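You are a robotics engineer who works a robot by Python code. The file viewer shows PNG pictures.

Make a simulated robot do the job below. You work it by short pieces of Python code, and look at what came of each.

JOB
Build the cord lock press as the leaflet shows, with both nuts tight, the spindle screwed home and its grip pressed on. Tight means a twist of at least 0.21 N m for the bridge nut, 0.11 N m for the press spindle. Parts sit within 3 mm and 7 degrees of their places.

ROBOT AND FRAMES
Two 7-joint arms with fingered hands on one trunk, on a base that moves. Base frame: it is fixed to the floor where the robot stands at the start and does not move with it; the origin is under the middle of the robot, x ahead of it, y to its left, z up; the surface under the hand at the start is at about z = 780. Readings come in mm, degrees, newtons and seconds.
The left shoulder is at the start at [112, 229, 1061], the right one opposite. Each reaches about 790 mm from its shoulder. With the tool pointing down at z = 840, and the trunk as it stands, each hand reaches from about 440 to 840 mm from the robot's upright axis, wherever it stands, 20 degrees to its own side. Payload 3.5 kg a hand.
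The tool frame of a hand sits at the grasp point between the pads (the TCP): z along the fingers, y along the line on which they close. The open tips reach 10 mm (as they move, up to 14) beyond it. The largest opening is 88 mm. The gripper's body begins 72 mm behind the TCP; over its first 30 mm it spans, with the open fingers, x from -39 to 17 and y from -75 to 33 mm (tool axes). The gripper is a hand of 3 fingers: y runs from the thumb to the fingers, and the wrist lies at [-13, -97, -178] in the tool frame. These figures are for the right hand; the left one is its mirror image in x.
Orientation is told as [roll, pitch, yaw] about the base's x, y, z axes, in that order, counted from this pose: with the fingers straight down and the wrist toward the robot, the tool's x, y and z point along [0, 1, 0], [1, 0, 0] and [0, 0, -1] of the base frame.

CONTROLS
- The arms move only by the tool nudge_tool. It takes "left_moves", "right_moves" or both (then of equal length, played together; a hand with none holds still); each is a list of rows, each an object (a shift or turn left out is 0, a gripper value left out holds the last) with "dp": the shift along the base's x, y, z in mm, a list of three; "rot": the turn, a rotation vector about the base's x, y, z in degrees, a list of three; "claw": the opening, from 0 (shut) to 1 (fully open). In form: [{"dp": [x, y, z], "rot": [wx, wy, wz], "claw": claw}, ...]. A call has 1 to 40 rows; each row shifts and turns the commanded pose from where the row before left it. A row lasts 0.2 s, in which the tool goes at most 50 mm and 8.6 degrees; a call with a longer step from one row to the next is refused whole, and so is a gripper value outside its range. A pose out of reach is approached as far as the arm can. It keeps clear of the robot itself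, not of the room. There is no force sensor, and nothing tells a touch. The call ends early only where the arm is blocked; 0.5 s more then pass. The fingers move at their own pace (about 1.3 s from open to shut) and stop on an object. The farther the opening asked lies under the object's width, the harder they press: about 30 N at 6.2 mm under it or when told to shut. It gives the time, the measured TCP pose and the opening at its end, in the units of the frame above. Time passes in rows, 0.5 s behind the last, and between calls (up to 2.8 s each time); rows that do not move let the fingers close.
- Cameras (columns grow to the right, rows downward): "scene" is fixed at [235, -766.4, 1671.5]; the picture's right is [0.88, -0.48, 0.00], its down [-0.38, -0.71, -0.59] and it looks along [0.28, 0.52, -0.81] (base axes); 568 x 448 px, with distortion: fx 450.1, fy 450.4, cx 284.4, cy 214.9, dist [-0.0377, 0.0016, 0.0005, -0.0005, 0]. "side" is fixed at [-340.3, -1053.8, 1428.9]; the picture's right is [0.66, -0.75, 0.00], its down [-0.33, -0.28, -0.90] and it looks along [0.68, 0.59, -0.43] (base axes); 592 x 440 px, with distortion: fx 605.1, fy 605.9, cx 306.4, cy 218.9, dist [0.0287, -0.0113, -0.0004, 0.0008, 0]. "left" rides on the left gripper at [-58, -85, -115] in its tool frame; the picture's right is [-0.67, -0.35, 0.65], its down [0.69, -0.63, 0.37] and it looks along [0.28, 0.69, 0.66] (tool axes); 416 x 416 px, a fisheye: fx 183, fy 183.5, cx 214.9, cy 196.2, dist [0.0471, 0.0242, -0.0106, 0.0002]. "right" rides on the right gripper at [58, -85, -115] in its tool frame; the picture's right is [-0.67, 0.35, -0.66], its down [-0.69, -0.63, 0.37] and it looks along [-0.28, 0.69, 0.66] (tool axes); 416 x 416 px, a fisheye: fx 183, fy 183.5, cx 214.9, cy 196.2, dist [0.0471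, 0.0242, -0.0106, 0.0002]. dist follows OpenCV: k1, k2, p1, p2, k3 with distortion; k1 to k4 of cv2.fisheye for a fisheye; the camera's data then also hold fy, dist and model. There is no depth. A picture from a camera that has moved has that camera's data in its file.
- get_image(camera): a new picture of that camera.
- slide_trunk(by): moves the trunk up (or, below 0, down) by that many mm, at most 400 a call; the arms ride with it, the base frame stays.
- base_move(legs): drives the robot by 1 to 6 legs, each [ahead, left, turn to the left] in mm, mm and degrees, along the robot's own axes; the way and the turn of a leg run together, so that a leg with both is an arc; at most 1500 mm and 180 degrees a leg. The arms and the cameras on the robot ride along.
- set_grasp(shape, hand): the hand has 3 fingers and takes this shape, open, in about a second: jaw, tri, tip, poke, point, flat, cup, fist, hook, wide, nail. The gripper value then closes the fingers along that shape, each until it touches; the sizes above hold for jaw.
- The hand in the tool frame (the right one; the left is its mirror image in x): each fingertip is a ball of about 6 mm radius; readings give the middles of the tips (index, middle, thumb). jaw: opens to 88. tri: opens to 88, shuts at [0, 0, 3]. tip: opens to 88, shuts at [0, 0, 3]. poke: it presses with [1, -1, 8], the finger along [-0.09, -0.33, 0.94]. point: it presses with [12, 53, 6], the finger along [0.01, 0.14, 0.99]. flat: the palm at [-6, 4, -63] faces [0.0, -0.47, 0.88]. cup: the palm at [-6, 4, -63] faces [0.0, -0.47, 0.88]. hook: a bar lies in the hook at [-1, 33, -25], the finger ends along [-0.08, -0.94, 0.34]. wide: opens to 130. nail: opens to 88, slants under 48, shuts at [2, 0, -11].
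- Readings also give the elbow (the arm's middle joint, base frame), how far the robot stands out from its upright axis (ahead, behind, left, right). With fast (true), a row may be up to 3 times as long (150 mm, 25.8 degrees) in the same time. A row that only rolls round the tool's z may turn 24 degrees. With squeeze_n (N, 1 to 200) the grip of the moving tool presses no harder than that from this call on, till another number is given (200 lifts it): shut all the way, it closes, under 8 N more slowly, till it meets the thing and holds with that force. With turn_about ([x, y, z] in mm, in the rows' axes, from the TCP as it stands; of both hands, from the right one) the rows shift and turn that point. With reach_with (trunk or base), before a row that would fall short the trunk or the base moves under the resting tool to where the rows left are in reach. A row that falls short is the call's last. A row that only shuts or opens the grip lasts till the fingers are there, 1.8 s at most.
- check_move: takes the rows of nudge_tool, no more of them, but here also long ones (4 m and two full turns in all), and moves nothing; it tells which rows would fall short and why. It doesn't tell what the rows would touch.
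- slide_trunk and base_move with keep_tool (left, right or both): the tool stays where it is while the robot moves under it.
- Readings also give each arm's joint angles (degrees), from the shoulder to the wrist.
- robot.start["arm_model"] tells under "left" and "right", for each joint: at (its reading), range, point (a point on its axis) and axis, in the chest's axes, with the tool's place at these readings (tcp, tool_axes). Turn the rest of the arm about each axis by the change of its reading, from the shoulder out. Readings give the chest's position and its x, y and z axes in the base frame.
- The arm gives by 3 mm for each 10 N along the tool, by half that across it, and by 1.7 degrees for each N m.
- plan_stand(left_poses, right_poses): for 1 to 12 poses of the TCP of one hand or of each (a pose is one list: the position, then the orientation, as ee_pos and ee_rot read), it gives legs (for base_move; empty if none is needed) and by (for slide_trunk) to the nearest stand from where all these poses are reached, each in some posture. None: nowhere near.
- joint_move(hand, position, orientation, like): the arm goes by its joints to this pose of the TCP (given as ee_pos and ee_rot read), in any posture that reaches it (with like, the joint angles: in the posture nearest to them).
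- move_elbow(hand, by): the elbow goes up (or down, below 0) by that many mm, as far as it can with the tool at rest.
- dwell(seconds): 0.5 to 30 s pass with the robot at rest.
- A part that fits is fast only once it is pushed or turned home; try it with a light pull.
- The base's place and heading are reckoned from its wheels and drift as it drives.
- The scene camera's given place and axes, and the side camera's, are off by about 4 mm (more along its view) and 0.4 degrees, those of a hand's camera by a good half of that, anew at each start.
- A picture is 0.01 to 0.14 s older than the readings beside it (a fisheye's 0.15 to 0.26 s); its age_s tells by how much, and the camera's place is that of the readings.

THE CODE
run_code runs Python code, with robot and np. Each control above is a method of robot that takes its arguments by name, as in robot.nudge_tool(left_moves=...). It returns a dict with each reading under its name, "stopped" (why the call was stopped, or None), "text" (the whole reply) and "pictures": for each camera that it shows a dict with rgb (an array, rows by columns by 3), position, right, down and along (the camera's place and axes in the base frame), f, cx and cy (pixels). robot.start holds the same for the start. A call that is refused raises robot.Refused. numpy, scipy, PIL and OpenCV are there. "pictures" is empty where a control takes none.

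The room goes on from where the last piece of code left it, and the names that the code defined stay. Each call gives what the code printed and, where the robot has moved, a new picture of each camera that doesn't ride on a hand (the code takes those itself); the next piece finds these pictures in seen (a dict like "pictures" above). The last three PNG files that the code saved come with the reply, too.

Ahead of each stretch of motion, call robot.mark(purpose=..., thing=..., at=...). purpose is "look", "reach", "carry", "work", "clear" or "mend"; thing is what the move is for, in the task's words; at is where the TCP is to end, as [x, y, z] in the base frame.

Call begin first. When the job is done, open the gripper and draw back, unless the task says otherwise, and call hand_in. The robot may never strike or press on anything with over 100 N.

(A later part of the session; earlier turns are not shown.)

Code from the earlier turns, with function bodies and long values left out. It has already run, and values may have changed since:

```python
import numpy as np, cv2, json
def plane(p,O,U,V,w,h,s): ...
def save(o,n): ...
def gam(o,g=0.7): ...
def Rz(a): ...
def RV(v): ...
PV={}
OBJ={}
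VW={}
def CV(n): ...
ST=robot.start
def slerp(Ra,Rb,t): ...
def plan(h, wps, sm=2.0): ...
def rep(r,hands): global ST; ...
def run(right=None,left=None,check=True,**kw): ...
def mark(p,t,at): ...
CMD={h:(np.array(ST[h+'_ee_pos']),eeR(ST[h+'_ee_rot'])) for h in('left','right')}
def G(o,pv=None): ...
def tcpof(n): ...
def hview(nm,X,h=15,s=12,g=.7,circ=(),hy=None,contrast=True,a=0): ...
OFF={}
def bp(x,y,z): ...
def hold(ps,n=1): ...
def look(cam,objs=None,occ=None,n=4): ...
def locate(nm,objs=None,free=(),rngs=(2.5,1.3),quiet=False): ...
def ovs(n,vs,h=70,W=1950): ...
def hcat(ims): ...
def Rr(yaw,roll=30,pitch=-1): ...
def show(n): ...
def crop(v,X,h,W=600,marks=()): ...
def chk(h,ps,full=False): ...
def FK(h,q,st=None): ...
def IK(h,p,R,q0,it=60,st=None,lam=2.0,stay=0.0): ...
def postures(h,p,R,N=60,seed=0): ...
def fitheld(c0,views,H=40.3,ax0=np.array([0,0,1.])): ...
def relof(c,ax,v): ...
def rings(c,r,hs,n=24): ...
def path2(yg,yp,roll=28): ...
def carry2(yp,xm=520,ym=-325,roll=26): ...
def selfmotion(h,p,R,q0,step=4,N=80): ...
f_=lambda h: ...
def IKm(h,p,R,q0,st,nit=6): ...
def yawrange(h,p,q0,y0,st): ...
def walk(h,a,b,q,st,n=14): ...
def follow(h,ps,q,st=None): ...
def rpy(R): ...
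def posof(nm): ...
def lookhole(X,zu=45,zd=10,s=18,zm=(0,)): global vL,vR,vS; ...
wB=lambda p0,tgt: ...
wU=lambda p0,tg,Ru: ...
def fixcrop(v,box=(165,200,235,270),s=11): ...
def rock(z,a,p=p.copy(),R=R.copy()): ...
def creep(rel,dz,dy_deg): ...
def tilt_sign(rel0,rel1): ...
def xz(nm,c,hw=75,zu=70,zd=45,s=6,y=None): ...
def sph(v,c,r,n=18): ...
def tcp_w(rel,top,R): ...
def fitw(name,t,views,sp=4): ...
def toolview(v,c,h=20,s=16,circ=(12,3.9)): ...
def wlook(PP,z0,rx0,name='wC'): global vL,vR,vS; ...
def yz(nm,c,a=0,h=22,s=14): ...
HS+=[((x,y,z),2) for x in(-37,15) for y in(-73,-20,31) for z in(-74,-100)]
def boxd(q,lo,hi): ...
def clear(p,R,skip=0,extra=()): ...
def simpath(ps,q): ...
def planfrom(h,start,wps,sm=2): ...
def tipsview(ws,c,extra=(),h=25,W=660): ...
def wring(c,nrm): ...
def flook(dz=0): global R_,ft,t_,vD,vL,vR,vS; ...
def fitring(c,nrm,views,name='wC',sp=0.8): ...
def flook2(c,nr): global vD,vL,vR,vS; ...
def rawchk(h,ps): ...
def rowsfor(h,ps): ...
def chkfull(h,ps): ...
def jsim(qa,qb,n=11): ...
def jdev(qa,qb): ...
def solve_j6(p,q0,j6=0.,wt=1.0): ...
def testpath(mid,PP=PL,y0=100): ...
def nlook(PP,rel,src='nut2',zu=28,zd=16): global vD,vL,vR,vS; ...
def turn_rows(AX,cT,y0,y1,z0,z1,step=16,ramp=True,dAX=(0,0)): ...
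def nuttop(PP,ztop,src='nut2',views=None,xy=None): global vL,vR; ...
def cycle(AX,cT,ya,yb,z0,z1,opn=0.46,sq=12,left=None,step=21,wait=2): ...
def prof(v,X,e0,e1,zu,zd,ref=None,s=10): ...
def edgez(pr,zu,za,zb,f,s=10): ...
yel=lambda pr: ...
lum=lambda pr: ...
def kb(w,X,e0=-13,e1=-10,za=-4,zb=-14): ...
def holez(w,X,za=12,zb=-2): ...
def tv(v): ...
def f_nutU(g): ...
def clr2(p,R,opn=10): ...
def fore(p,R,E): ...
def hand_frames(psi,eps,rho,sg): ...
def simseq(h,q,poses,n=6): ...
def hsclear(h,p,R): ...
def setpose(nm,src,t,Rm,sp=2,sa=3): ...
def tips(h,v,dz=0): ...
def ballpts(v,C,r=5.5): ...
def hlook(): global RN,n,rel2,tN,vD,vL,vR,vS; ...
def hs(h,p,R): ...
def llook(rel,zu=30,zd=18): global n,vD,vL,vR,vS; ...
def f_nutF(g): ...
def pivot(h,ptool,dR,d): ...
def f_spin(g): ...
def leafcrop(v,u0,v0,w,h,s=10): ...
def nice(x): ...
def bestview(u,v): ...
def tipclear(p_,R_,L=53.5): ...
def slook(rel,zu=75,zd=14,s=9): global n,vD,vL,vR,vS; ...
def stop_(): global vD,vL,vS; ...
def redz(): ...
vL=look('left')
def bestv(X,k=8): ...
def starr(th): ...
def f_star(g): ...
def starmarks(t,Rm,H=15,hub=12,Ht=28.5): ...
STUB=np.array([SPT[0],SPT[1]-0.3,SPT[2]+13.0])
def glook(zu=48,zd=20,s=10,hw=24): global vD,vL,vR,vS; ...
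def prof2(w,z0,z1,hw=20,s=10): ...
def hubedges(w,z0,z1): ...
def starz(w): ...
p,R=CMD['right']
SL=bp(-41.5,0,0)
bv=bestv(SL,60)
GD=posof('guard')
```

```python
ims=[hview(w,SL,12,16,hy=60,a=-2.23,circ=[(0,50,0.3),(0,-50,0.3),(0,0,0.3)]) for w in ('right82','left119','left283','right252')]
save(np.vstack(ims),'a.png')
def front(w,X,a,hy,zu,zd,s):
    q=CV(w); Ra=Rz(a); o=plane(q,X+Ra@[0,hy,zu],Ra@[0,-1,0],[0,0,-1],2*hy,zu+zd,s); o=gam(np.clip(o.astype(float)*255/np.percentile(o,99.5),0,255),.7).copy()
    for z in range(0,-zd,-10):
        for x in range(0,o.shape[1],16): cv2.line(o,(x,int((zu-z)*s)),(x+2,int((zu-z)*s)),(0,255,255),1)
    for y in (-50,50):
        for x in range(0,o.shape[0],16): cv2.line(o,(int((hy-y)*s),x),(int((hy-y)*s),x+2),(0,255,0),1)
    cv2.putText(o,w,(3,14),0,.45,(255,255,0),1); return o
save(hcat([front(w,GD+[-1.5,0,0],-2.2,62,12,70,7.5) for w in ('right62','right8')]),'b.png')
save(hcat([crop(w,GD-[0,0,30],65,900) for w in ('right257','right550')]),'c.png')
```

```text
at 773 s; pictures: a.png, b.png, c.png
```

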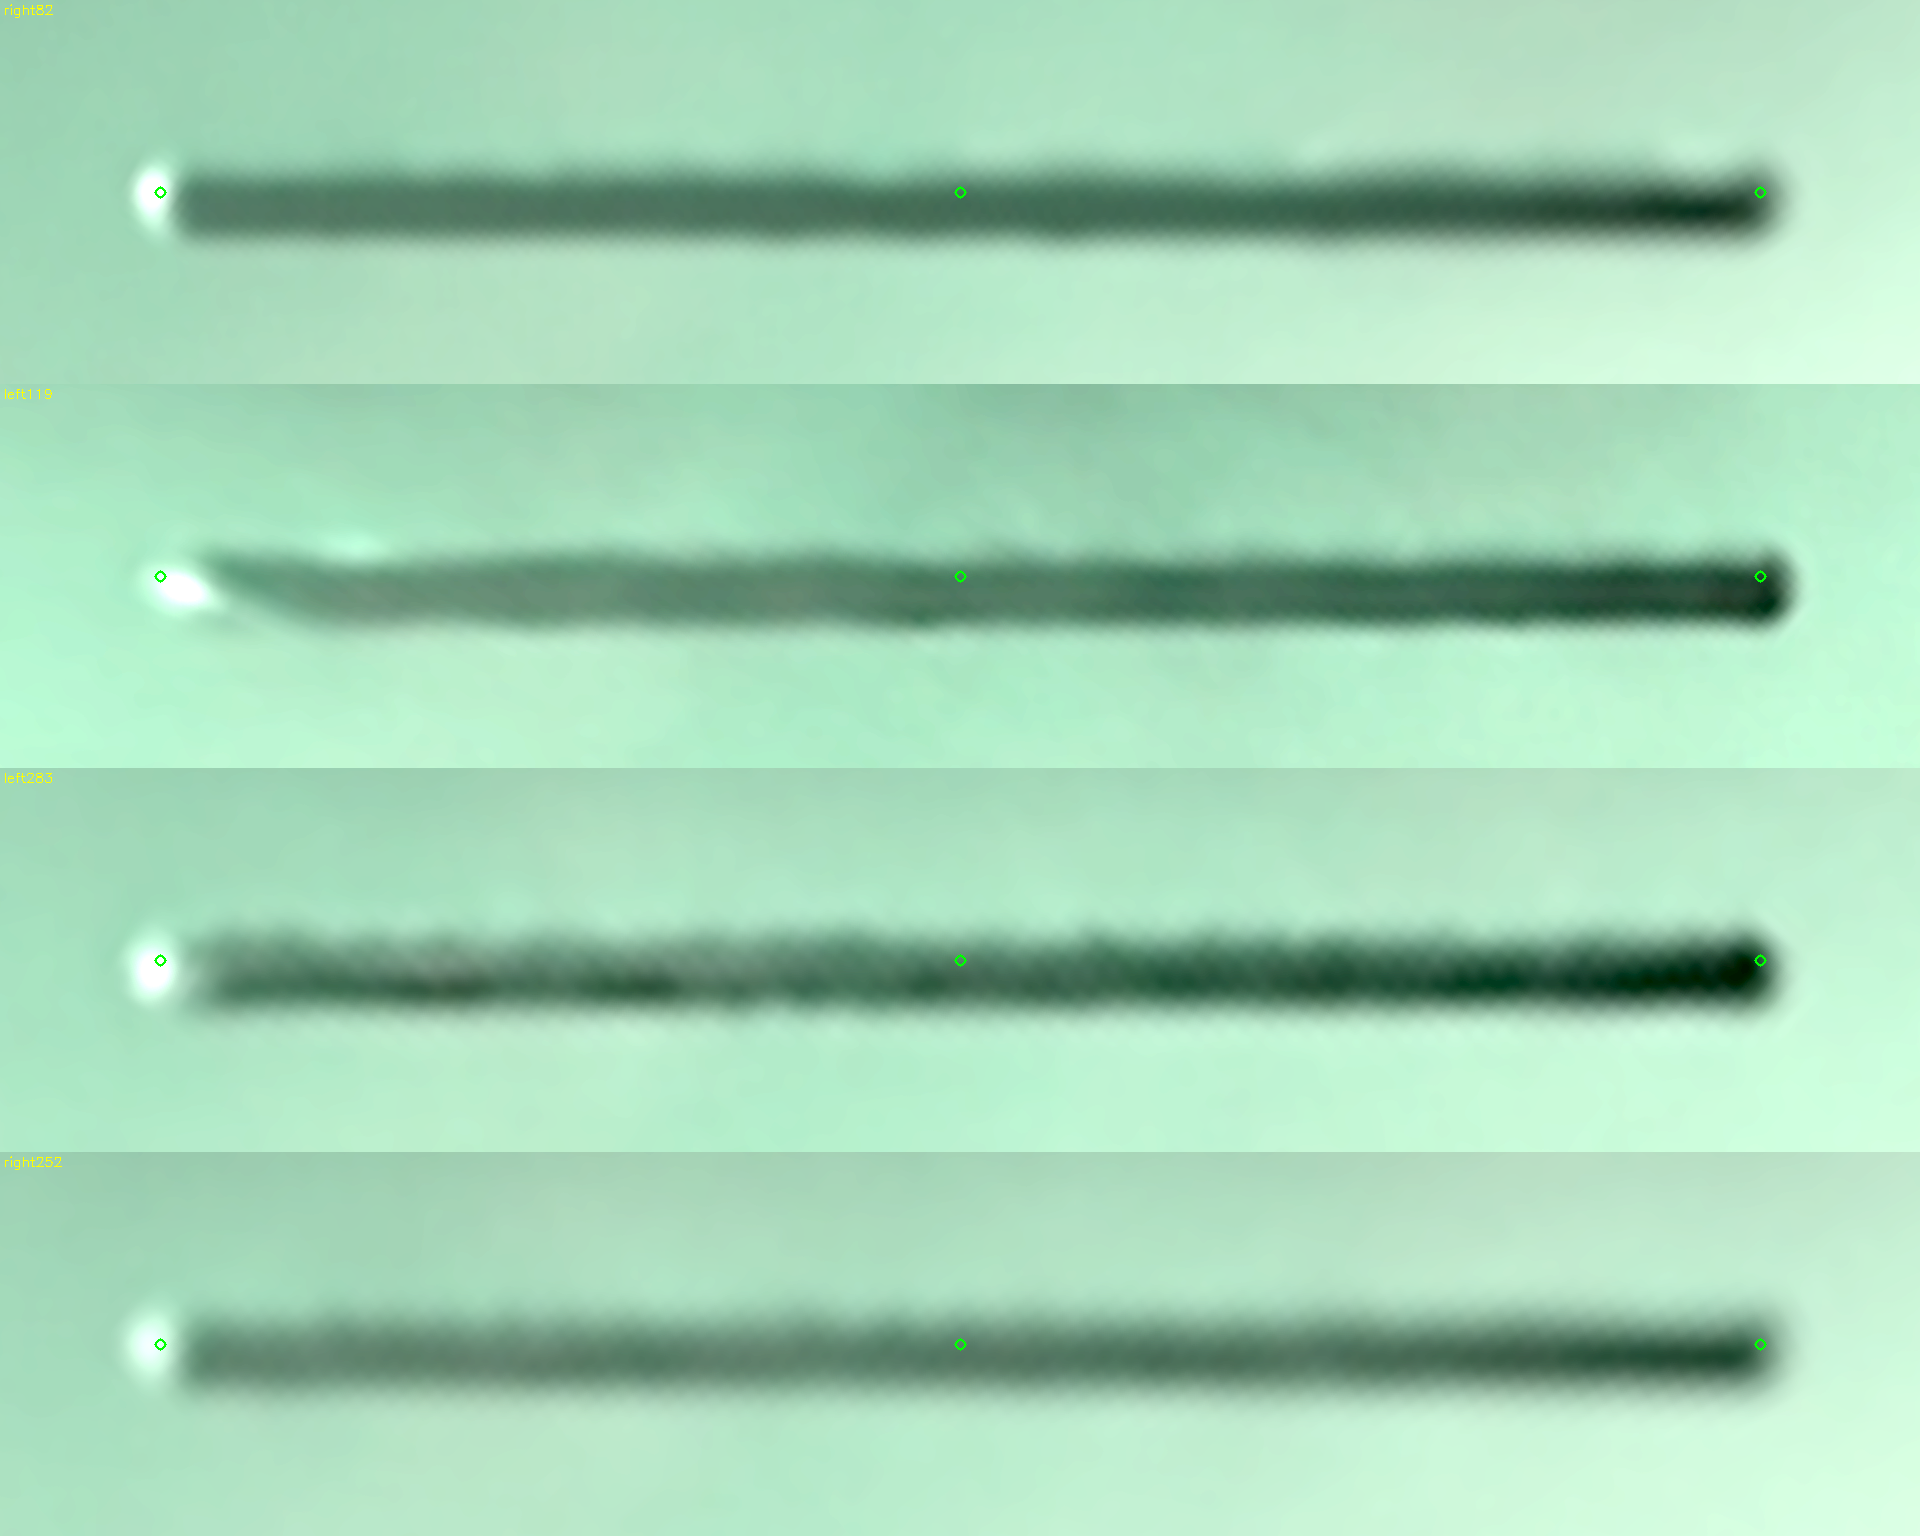

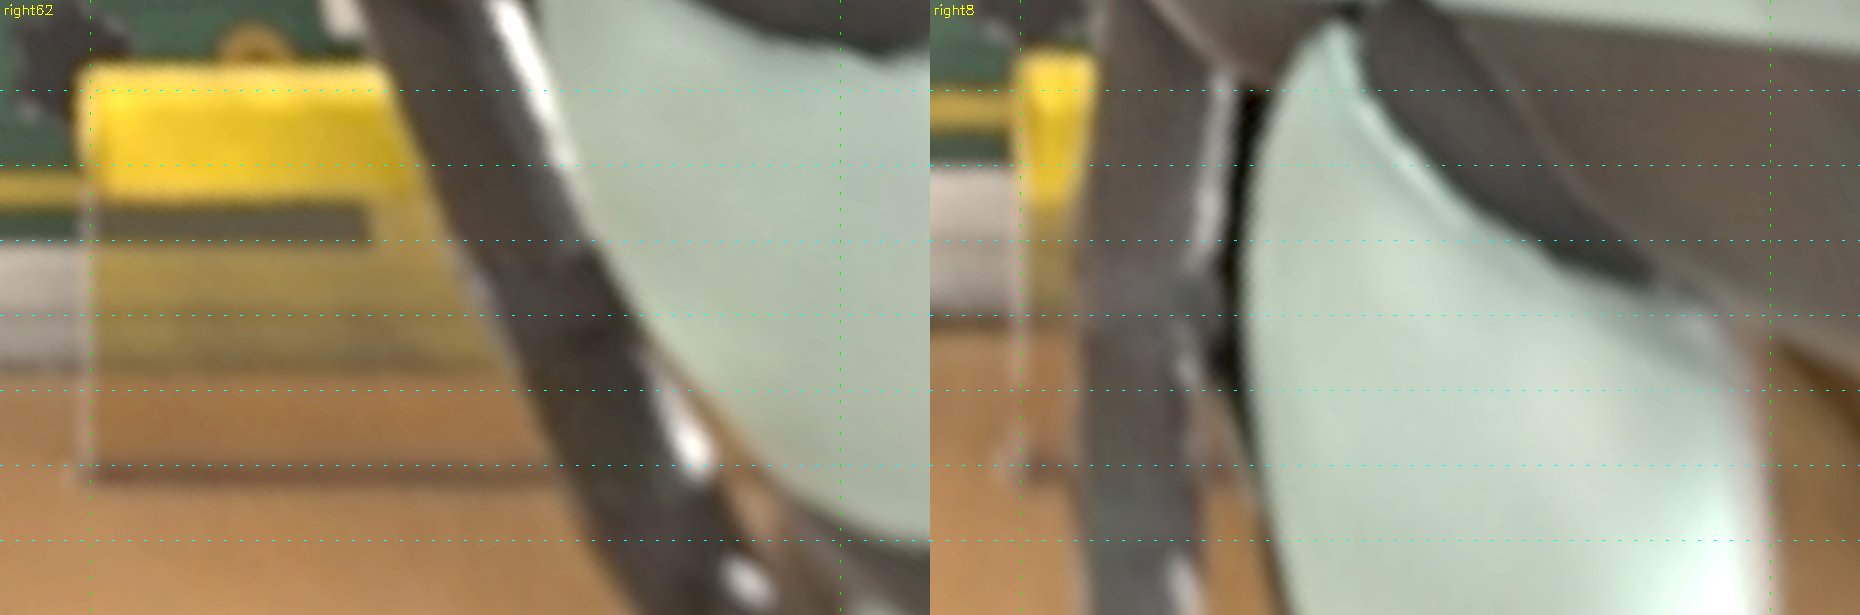

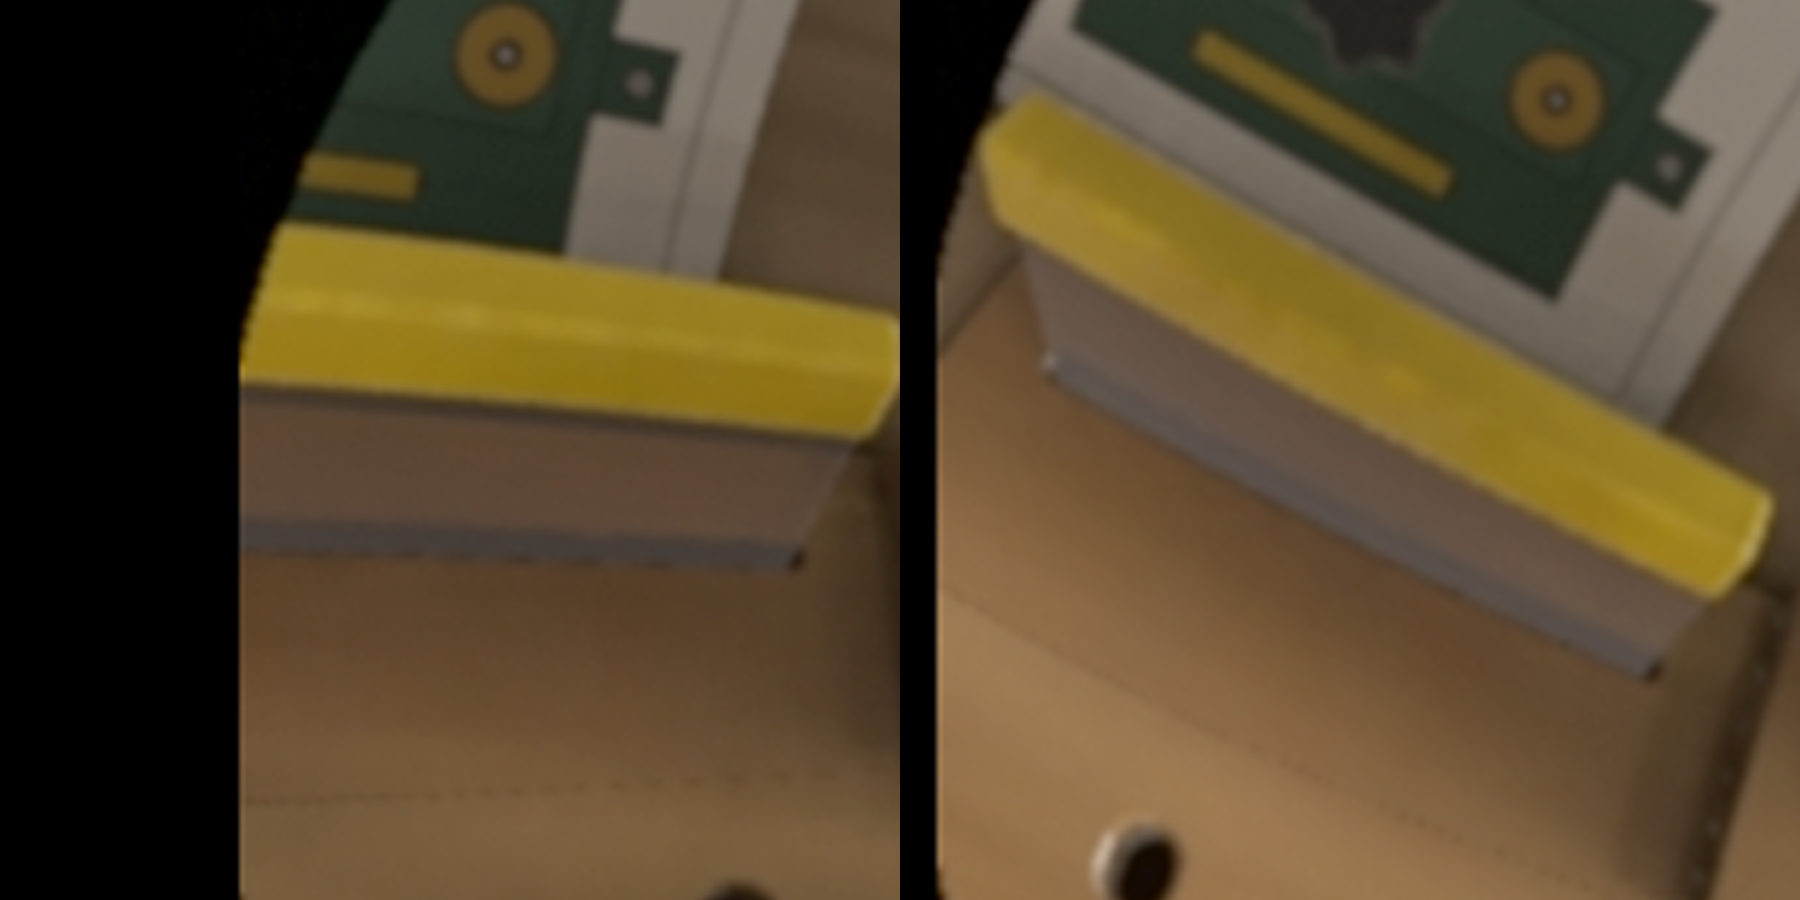

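```python
import inspect
from PIL import Image
a=robot.get_image(camera='scene'); 
def rgbof(r,c):
    return r['pictures'][c]['rgb'] if 'pictures' in r else r['rgb']
im=rgbof(a,'scene')
Image.fromarray(im).resize((1136,896),Image.LANCZOS).save('s1.png')
print(HS)
import os
print([f for f in os.listdir('.') if 'leaf' in f.lower()])
```

```text
(v, u0, v0, w, h, s=10)
[((0.5, 6, 0), 5), ((2, 18, -12), 6), ((5, 35, -30), 7), ((12, 45, -60), 10), ((-8, 15, -25), 6), ((-10, 33, -28), 7), ((-13, 45, -60), 10), ((0, -7, -1), 5), ((0, -14, -16), 7), ((-2, -25, -38), 10), ((-5, -33, -60), 18), ((-8, -45, -85), 25), ((-13, -60, -125), 42), ((-13, -97, -178), 48), ((61, -92, -122), 17), ((-37, -73, -74), 2), ((-37, -73, -100), 2), ((-37, -20, -74), 2), ((-37, -20, -100), 2), ((-37, 31, -74), 2), ((-37, 31, -100), 2), ((15, -73, -74), 2), ((15, -73, -100), 2), ((15, -20, -74), 2), ((15, -20, -100), 2), ((15, 31, -74), 2), ((15, 31, -100), 2)]
[]
at 773 s; pictures: s1.png
```

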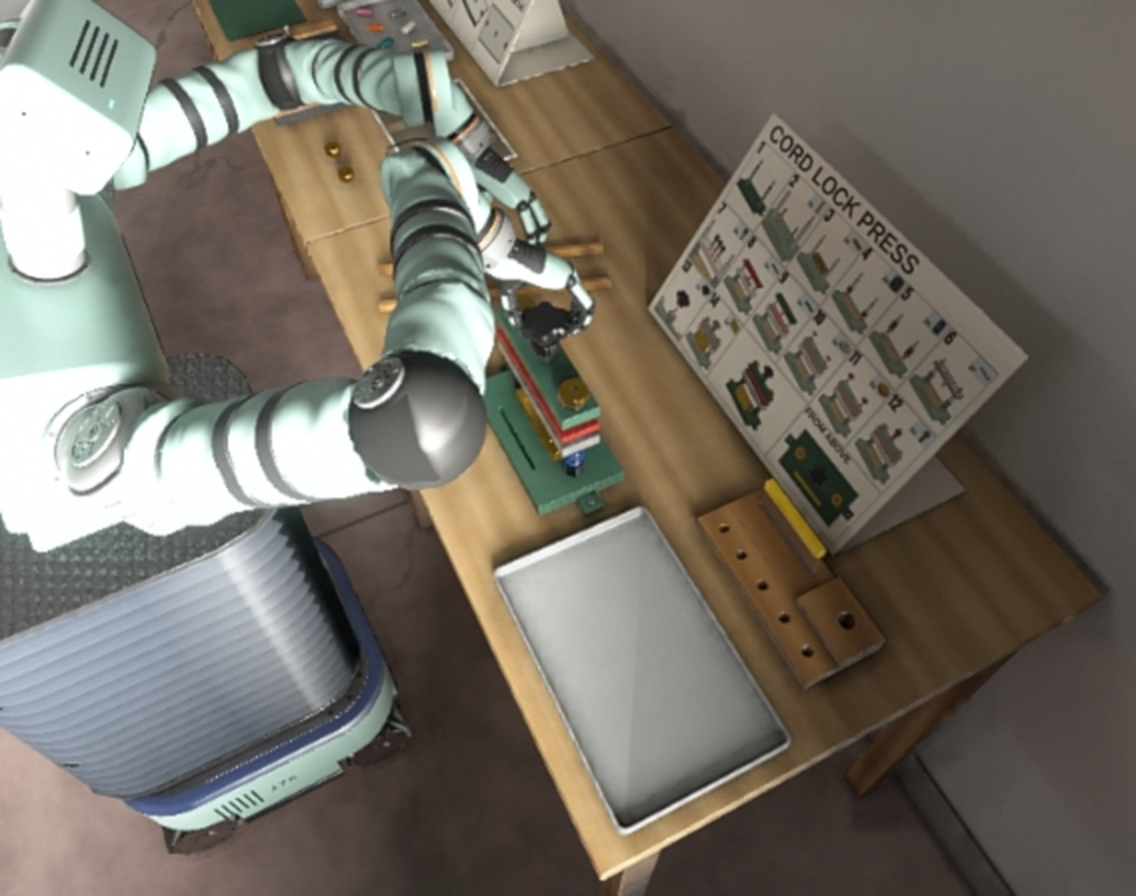

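```python
p0,Rc=CMD['right']
mark('clear','star grip',[521,-193,1022])
ps=plan('right',[(p0+[0,0,8.3],None,3.0)],sm=0.5)
ps=hold(ps,1)
ps+= [[ps[-1][0],Rc,0.70]]
ps+= [[ps[-1][0],Rc,None]]
pe=ps[-1][0]
for dz in (3,8,16,25,33,39,42): ps.append([pe+[0,0,dz],Rc,None])
ps=hold(ps,2)
r=run(right=ps)
vL=look('left'); VW[vL]['occ']=VW[vL]['occ']+['spT','stO']; locate(vL)
print(starz(vL))
save(hcat([front(vL,STUB+[0,0,0],0,45,40,40,8)]),'a.png') if False else None
```

```text
t 777.1 right [515.4, -190.1, 1021.1] [-0.5, 0.7, -31.9] err [-5.66  3.1  -0.49] [-0.05  0.06  0.3 ] w 62.9 [[7.5, 36.3, 3.2], [-8.2, 36.7, 2.6], [-0.1, -37.5, 3.4]]
{'left646': (290, 0.14)}
left646 res [ 0.52 -0.3   0.92  0.1   0.01  0.16] true [562.84  -8.24 928.05] off [-1.16  1.76  3.05] [ 0.04  0.4  -0.09]
(np.float64(20.81), np.float64(9.82))
at 777 s; pictures: scene, side
```

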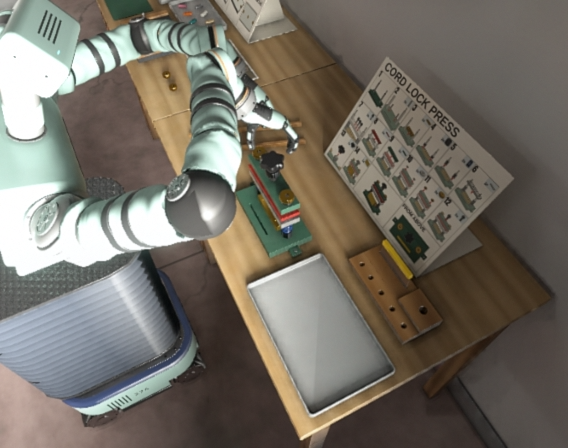

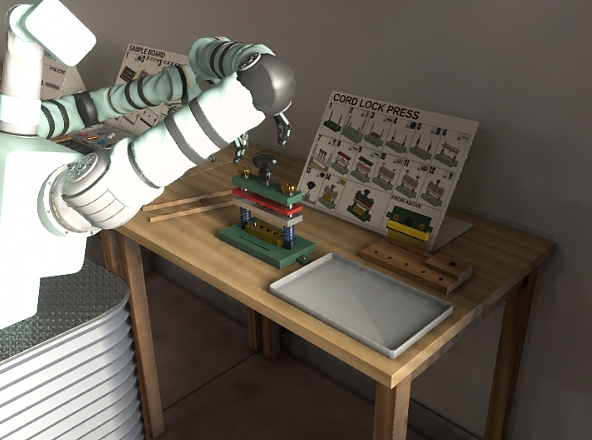

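```python
def RG(th,yaw=-2.2): return Rz(yaw)@RV([0,-th,0])@Rr(90,0,0)
print(RG(35).round(2), rpy(RG(35)))
q0=np.array(ST['right_joint angles'])
m=robot.start['arm_model']['right']; print(m['range'])
pc,Rc=CMD['right']
SLc=bp(-42.2,0,0)
for th in (25,30,35,40,45):
    R_=RG(th); zt=R_[:,2]
    g=GD+[0,0,-6]
    poses=[(pc,Rc),(np.array([560,-380,1000.]),slerp(Rc,R_,0.6)),(g-zt*60,R_),(g,R_),(g+[0,0,35],R_),(np.array([470,-400,885.]),R_),(SLc+[-8,0,78],R_),(SLc+[0,0,44],R_)]
    Q,em,pts=simseq('right',q0,poses,n=8)
    print(th,'err',round(em,2))
    for i in (16,24,32,40,48,56): print('   ',Q[i].round(0))
    print('   elbow',pts[3].round(0), 'clear',clear(SLc+[0,0,44],R_), clear(SLc+[0,0,62],R_))
```

```text
[[-0.82  0.04  0.57]
 [ 0.03  1.   -0.02]
 [-0.57  0.   -0.82]] [-35.0, -1.2722218725854067e-14, 87.8]
[[-66.0, 170.0], [-23.0, 147.0], [-147.0, 147.0], [2.0, 144.0], [-164.0, 164.0], [-164.0, 164.0], [-172.0, 172.0]]
25 err 0.19
    [ 87.  78. -67.  48. 164. -90. -84.]
    [ 85.  67. -67.  32. 164. -93. -92.]
    [ 89.  69. -67.  32. 164. -96. -88.]
    [ 82. 117. -80. 110. 164. -56. -93.]
    [ 88.  97. -71. 134. 108. -41. -27.]
    [ 84.  94. -74. 132. 100. -37. -27.]
   elbow [ 239. -508. 1086.] clear (np.float64(15.6), 'plates', (0, -7, -1)) (np.float64(15.6), 'plates', (0, -7, -1))
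30 err 0.19
    [ 84.  83. -68.  57. 164. -80. -91.]
    [ 82.  72. -67.  42. 164. -82. -97.]
    [ 86.  74. -68.  43. 164. -86. -93.]
    [ 102.  119. -100.  113.  160.  -52.  -97.]
    [102.  99. -89. 138.  96. -33. -25.]
    [ 98.  95. -91. 135.  86. -28. -22.]
   elbow [ 235. -505. 1106.] clear (np.float64(15.6), 'plates', (0.5, 6, 0)) (np.float64(15.6), 'plates', (0.5, 6, 0))
35 err 0.19
    [ 79.  87. -66.  64. 164. -72. -98.]
    [  78.   76.  -66.   49.  164.  -74. -103.]
    [ 82.  78. -67.  50. 164. -77. -99.]
    [ 113.  122. -111.  115.  157.  -48. -102.]
    [109. 100. -98. 140.  81. -28. -17.]
    [102.  96. -99. 138.  67. -24. -10.]
   elbow [ 232. -505. 1112.] clear (np.float64(15.6), 'plates', (0.5, 6, 0)) (np.float64(15.6), 'plates', (0.5, 6, 0))
40 err 0.12
    [  73.   90.  -62.   70.  164.  -64. -104.]
    [  74.   79.  -62.   55.  163.  -67. -109.]
    [  78.   81.  -63.   56.  163.  -70. -104.]
    [ 123.  125. -121.  117.  153.  -44. -105.]
    [ 112.  101. -104.  143.   63.  -25.   -6.]
    [ 103.   97. -102.  141.   47.  -23.    4.]
   elbow [ 228. -506. 1112.] clear (np.float64(15.6), 'plates', (0.5, 6, 0)) (np.float64(15.6), 'plates', (0.5, 6, 0))
45 err 0.16
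    [  64.   92.  -54.   75.  164.  -58. -111.]
    [  68.   80.  -56.   59.  162.  -62. -114.]
    [  71.   82.  -56.   60.  161.  -64. -109.]
    [-34.  89.  44. 115. 144. -45. -99.]
    [-51. 120.  58. 138.  45. -21.   9.]
    [-65. 124.  64. 135.  25. -20.  23.]
   elbow [ 217. -494. 1122.] clear (np.float64(15.6), 'plates', (0.5, 6, 0)) (np.float64(15.6), 'plates', (0.5, 6, 0))
at 777 s; pictures: none, as the robot has not moved
```

```python
for th in (28,32,36):
    R_=RG(th); zt=R_[:,2]
    g=GD+[0,0,-6]-OFF['right'][0]*[1,1,0]
    S_=SLc-OFF['right'][0]*[1,1,0]
    poses=[(np.array([560,-380,1000.]),slerp(Rc,R_,0.6)),(g-zt*60,R_),(g,R_),(g+[0,0,35],R_),(np.array([560,-400,885.]),R_),(np.array([480,-300,885.]),R_),(S_+[-8,0,78],R_),(S_+[0,0,38],R_)]
    t=chkfull('right',[[p,R,None] for p,R in poses]); print(th,t[:900]); print()
```

```text
28 every row is in reach
right fingertips at the last pose, as now bent (base frame): [[469.0, -154.0, 835.0], [483.0, -154.0, 842.0], [474.0, -229.0, 838.0]]

32 every row is in reach
right fingertips at the last pose, as now bent (base frame): [[470.0, -154.0, 834.0], [483.0, -154.0, 843.0], [474.0, -229.0, 839.0]]

36 every row is in reach
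right fingertips at the last pose, as now bent (base frame): [[470.0, -154.0, 834.0], [483.0, -154.0, 843.0], [474.0, -229.0, 839.0]]
at 777 s; pictures: scene, side
```

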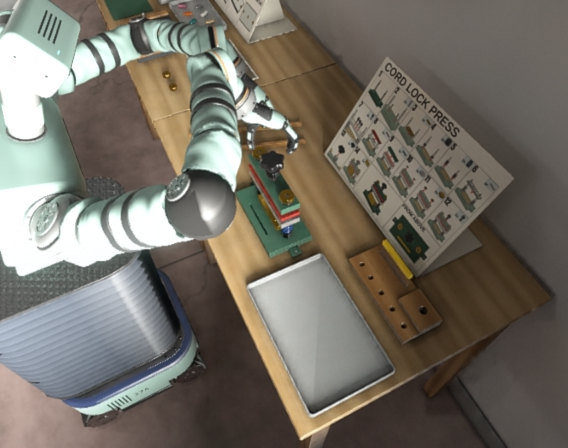

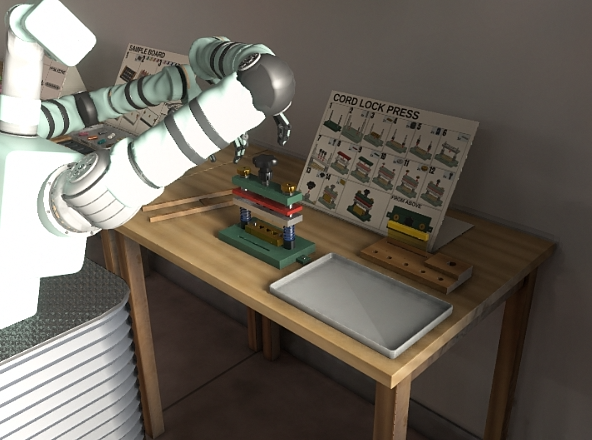

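```python
TH=32; RGd=RG(TH); zt=RGd[:,2]
gq=GD+[0,0,-6]
OFG=np.array([-4.5,3,-1.])
pre=gq-zt*45-OFG
pc,Rc=CMD['right']
ps=plan('right',[(np.array([545,-320,1015.]),slerp(Rc,RGd,0.45),24),(np.array([600,-440,955.]),slerp(Rc,RGd,0.9),24,0.9),(pre,RGd,16)],sm=2.0)
ps=hold(ps,3)
print(len(ps),chkfull('right',ps)[:200])
out=simpath(ps,np.array(ST['right_joint angles']))
print([round(o[1],1) for o in out]); print(out[-1][0].round(0))
print([round(hsclear('right',p,R),0) for p,R,c in ps]); print([c for p,R,c in ps])
print([p.round(0).tolist() for p,R,c in ps])
```

```text
26 every row is in reach
right fingertips at the last pose, as now bent (base frame): [[647.0, -417.0, 877.0], [661.0, -418.0, 886.0], [651.0, -493.0, 882.0]]
[np.float64(0.0), np.float64(0.0), np.float64(0.0), np.float64(0.0), np.float64(0.0), np.float64(0.0), np.float64(0.0), np.float64(0.0), np.float64(0.0), np.float64(0.0), np.float64(0.1), np.float64(0.1), np.float64(0.0), np.float64(0.0), np.float64(0.1), np.float64(0.0), np.float64(0.0), np.float64(0.0), np.float64(0.0), np.float64(0.0), np.float64(0.1), np.float64(0.0), np.float64(0.0), np.float64(0.0), np.float64(0.0), np.float64(0.0)]
[ 82.  81. -67.  54. 164. -79. -95.]
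[np.float64(66.0), np.float64(66.0), np.float64(65.0), np.float64(65.0), np.float64(64.0), np.float64(62.0), np.float64(63.0), np.float64(66.0), np.float64(71.0), np.float64(77.0), np.float64(86.0), np.float64(94.0), np.float64(98.0), np.float64(100.0), np.float64(105.0), np.float64(111.0), np.float64(115.0), np.float64(117.0), np.float64(115.0), np.float64(103.0), np.float64(91.0), np.float64(83.0), np.float64(80.0), np.float64(80.0), np.float64(80.0), np.float64(80.0)]
[None, None, None, None, None, None, None, 0.9, None, None, None, None, None, None, None, None, None, None, None, None, None, None, None, None, None, None]
[[522.0, -198.0, 1021.0], [524.0, -210.0, 1021.0], [527.0, -226.0, 1020.0], [530.0, -243.0, 1019.0], [534.0, -260.0, 1018.0], [537.0, -277.0, 1017.0], [540.0, -294.0, 1016.0], [543.0, -310.0, 1015.0], [549.0, -327.0, 1011.0], [555.0, -343.0, 1004.0], [563.0, -359.0, 996.0], [570.0, -374.0, 988.0], [577.0, -390.0, 980.0], [585.0, -406.0, 972.0], [592.0, -422.0, 964.0], [600.0, -435.0, 955.0], [608.0, -442.0, 944.0], [618.0, -446.0, 932.0], [627.0, -448.0, 920.0], [637.0, -451.0, 908.0], [647.0, -454.0, 897.0], [653.0, -456.0, 888.0], [656.0, -457.0, 885.0], [656.0, -457.0, 885.0], [656.0, -457.0, 885.0], [656.0, -457.0, 885.0]]
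at 777 s; pictures: scene, side
```

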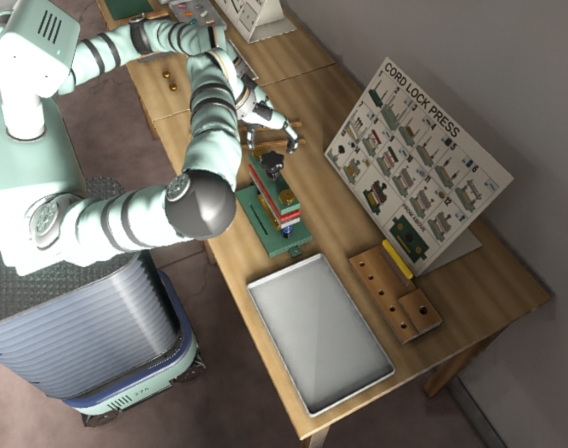

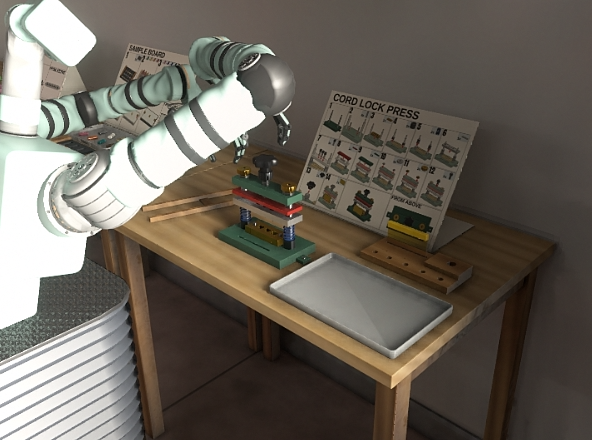

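```python
mark('reach','guard',(gq-OFG).round(0).tolist())
r=robot.set_grasp(shape='wide',hand='right'); rep(r,['right'])
r=run(right=ps,squeeze_n=12)
print(ST['right_joint angles'])
v=look('right',objs=['guard'],occ=[])
Image.fromarray(np.clip(CV(v)['rgb'],0,255).astype(np.uint8)).resize((1248,1248),Image.LANCZOS).save('a.png')
```

```text
t 778.0 right [515.4, -190.0, 1021.0] [-0.5, 0.7, -31.9] err [-5.66  3.2  -0.59] [-0.05  0.06  0.3 ] w 128.6 [[4.5, 70.0, -11.3], [-9.6, 68.8, -10.0], [-1.2, -68.9, -10.9]]
t 784.0 right [651.2, -453.6, 885.7] [-31.8, 0.2, 87.8] err [-4.68  3.6   0.88] [-0.19  0.21 -0.  ] w 117.6 [[4.7, 64.3, -6.6], [-9.0, 64.9, -6.0], [0.3, -64.5, -6.7]]
[83.9, 83.6, -70.9, 58.7, 164.8, -75.6, -95.4]
at 784 s; pictures: scene, side, a.png
```

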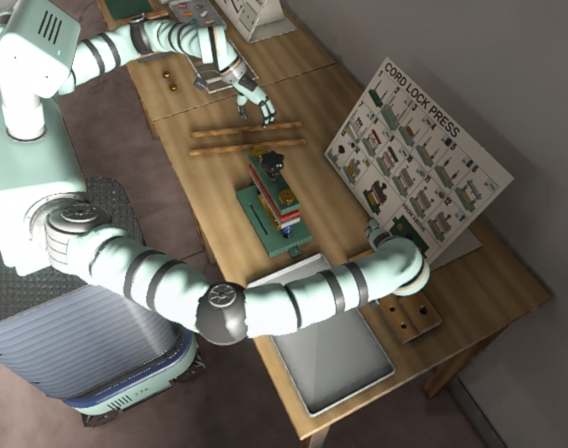

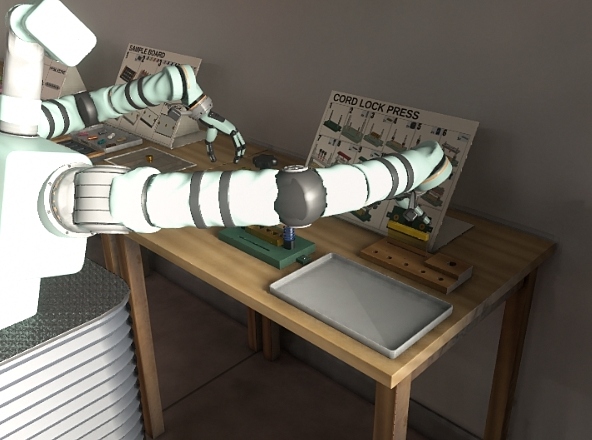

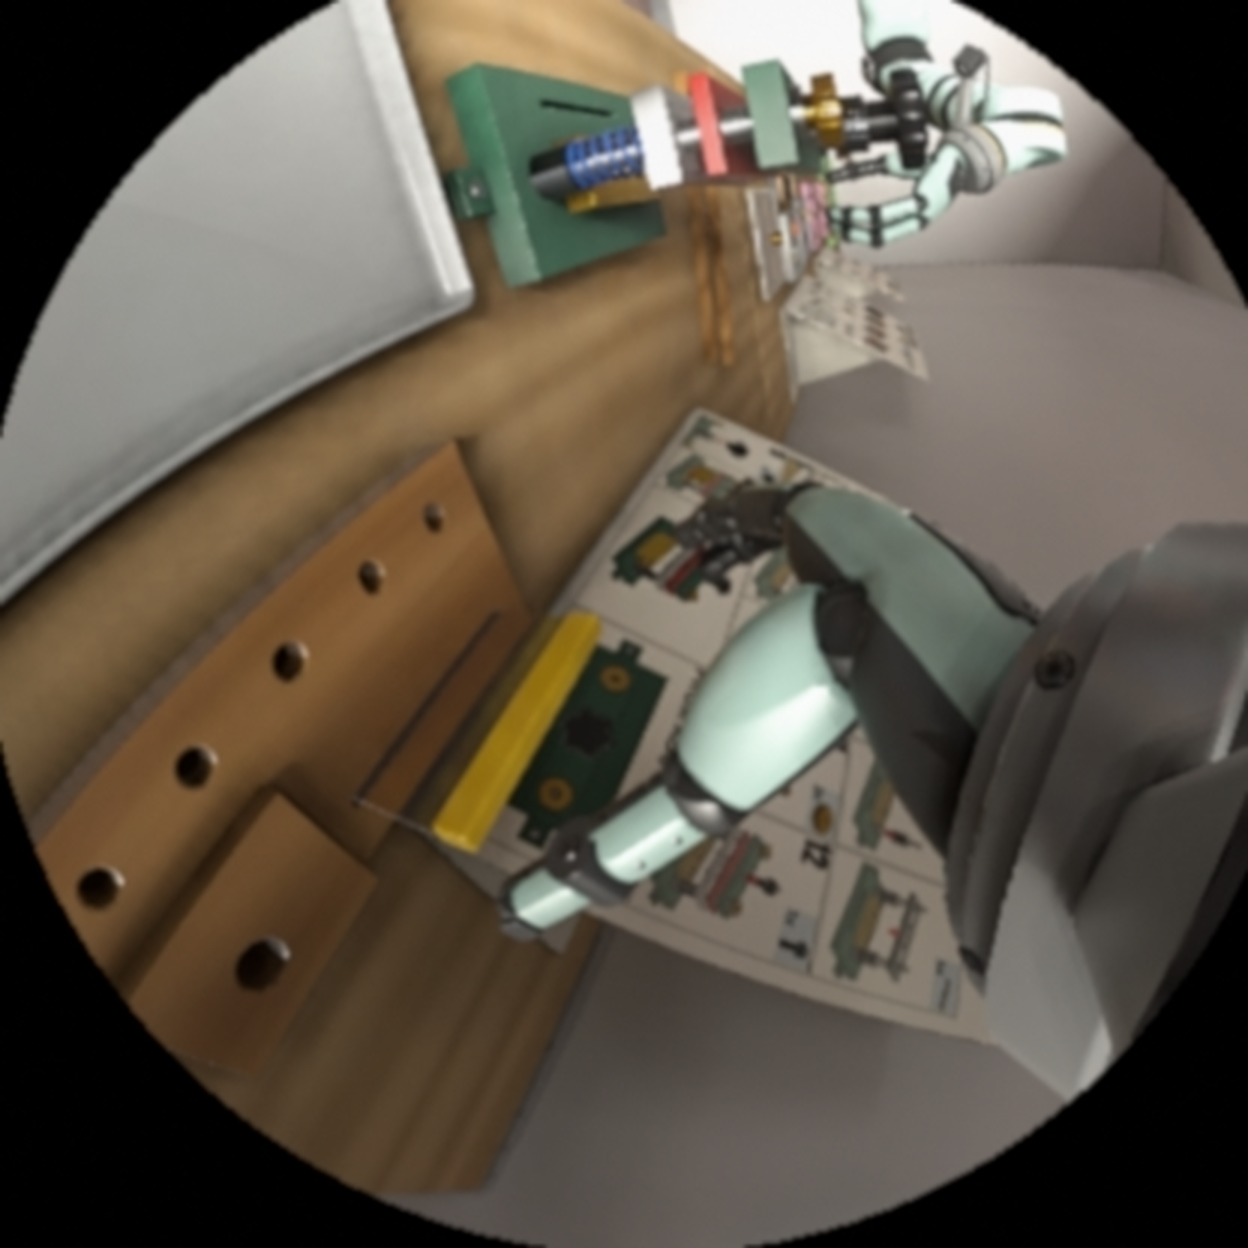

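```python
print(OBJ['guard']); show('guard')
vG0=v
VW[v]['objs']=['base','guard','brP']; VW[v]['occ']=[]
locate(v)
print({k:len(m_[0]) for k,m_ in VW[v]['meas'].items()})
```

```text
(<function f_gd at 0x7fdc6f505260>, 'S_gd')
guard {'x': 675.21, 'y': -455.12, 'z': 851.66, 'a': -2.22}
{'right647': (336, 0.47)}
right647 res [ 1.89  0.21 -0.41  0.04 -0.35  0.12] true [ 653.43 -453.98  884.56] off [-2.46  3.22 -0.26] [-0.13 -0.12  0.17]
{'base': 152, 'guard': 82, 'brP': 102}
at 784 s; pictures: none, as the robot has not moved
```

```python
print({k:PV[k] for k in PV if k.startswith('S_gd')})
a=ovs('guard',[v],h=70,W=900); b=ovs('base',[v],h=130,W=900)
save(np.hstack([a,b]),'a.png')
```

```text
{'S_gd.W': np.float64(10.478400629402561), 'S_gd.L': np.float64(99.74737715540024), 'S_gd.H': np.float64(12.043769853932373)}
at 784 s; pictures: a.png
```

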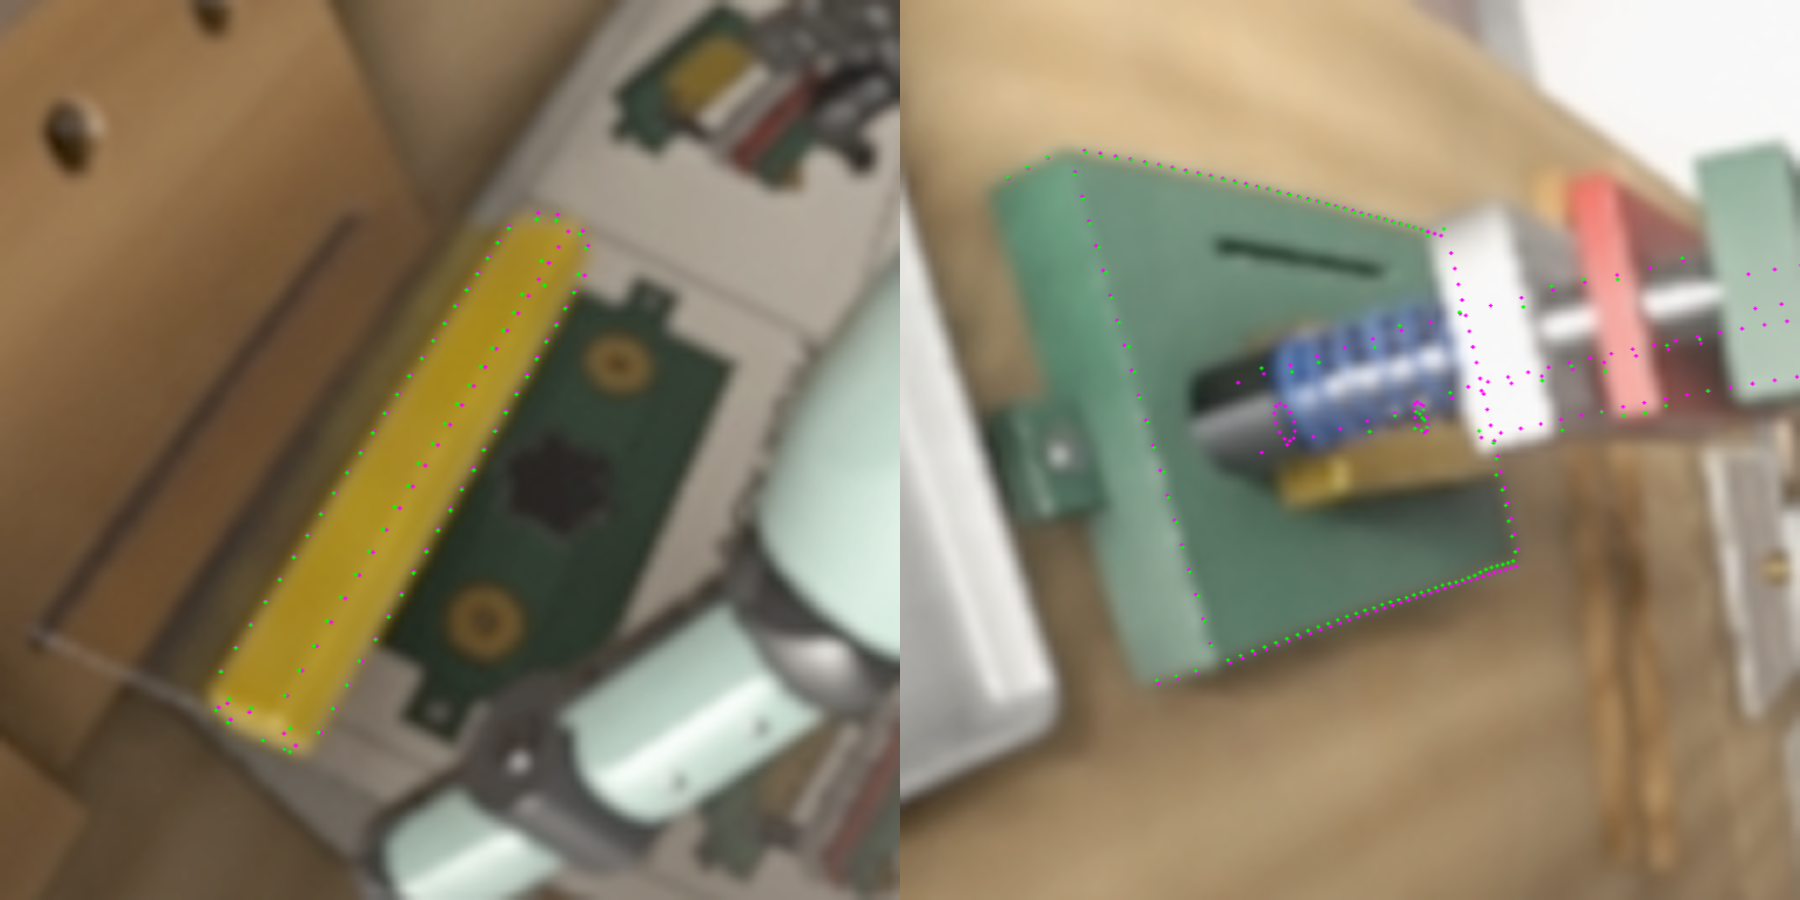

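```python
def toolplane(v,x0,y0=-85,y1=85,z0=-70,z1=15,s=8):
    p,R=tcpof(v); q=CV(v)
    o=plane(q,p+R@[x0,y0,z0],R@[0,1,0],R@[0,0,1],y1-y0,z1-z0,s); o=gam(np.clip(o.astype(float)*255/np.percentile(o,99.5),0,255),.7).copy()
    for y in range(-80,81,10):
        for z in range(z0,z1,10): cv2.circle(o,(int((y-y0)*s),int((z-z0)*s)),2 if (y and z) else 4,(0,255,0),-1)
    for t in VW[v]['st']['right_fingertips']:
        cv2.circle(o,(int((t[1]-y0)*s),int((t[2]-z0)*s)),int(5.5*s),(255,0,255),1)
    return o
save(np.vstack([toolplane(v,0),toolplane(v,5)]),'a.png')
```

```text
at 784 s; pictures: a.png
```

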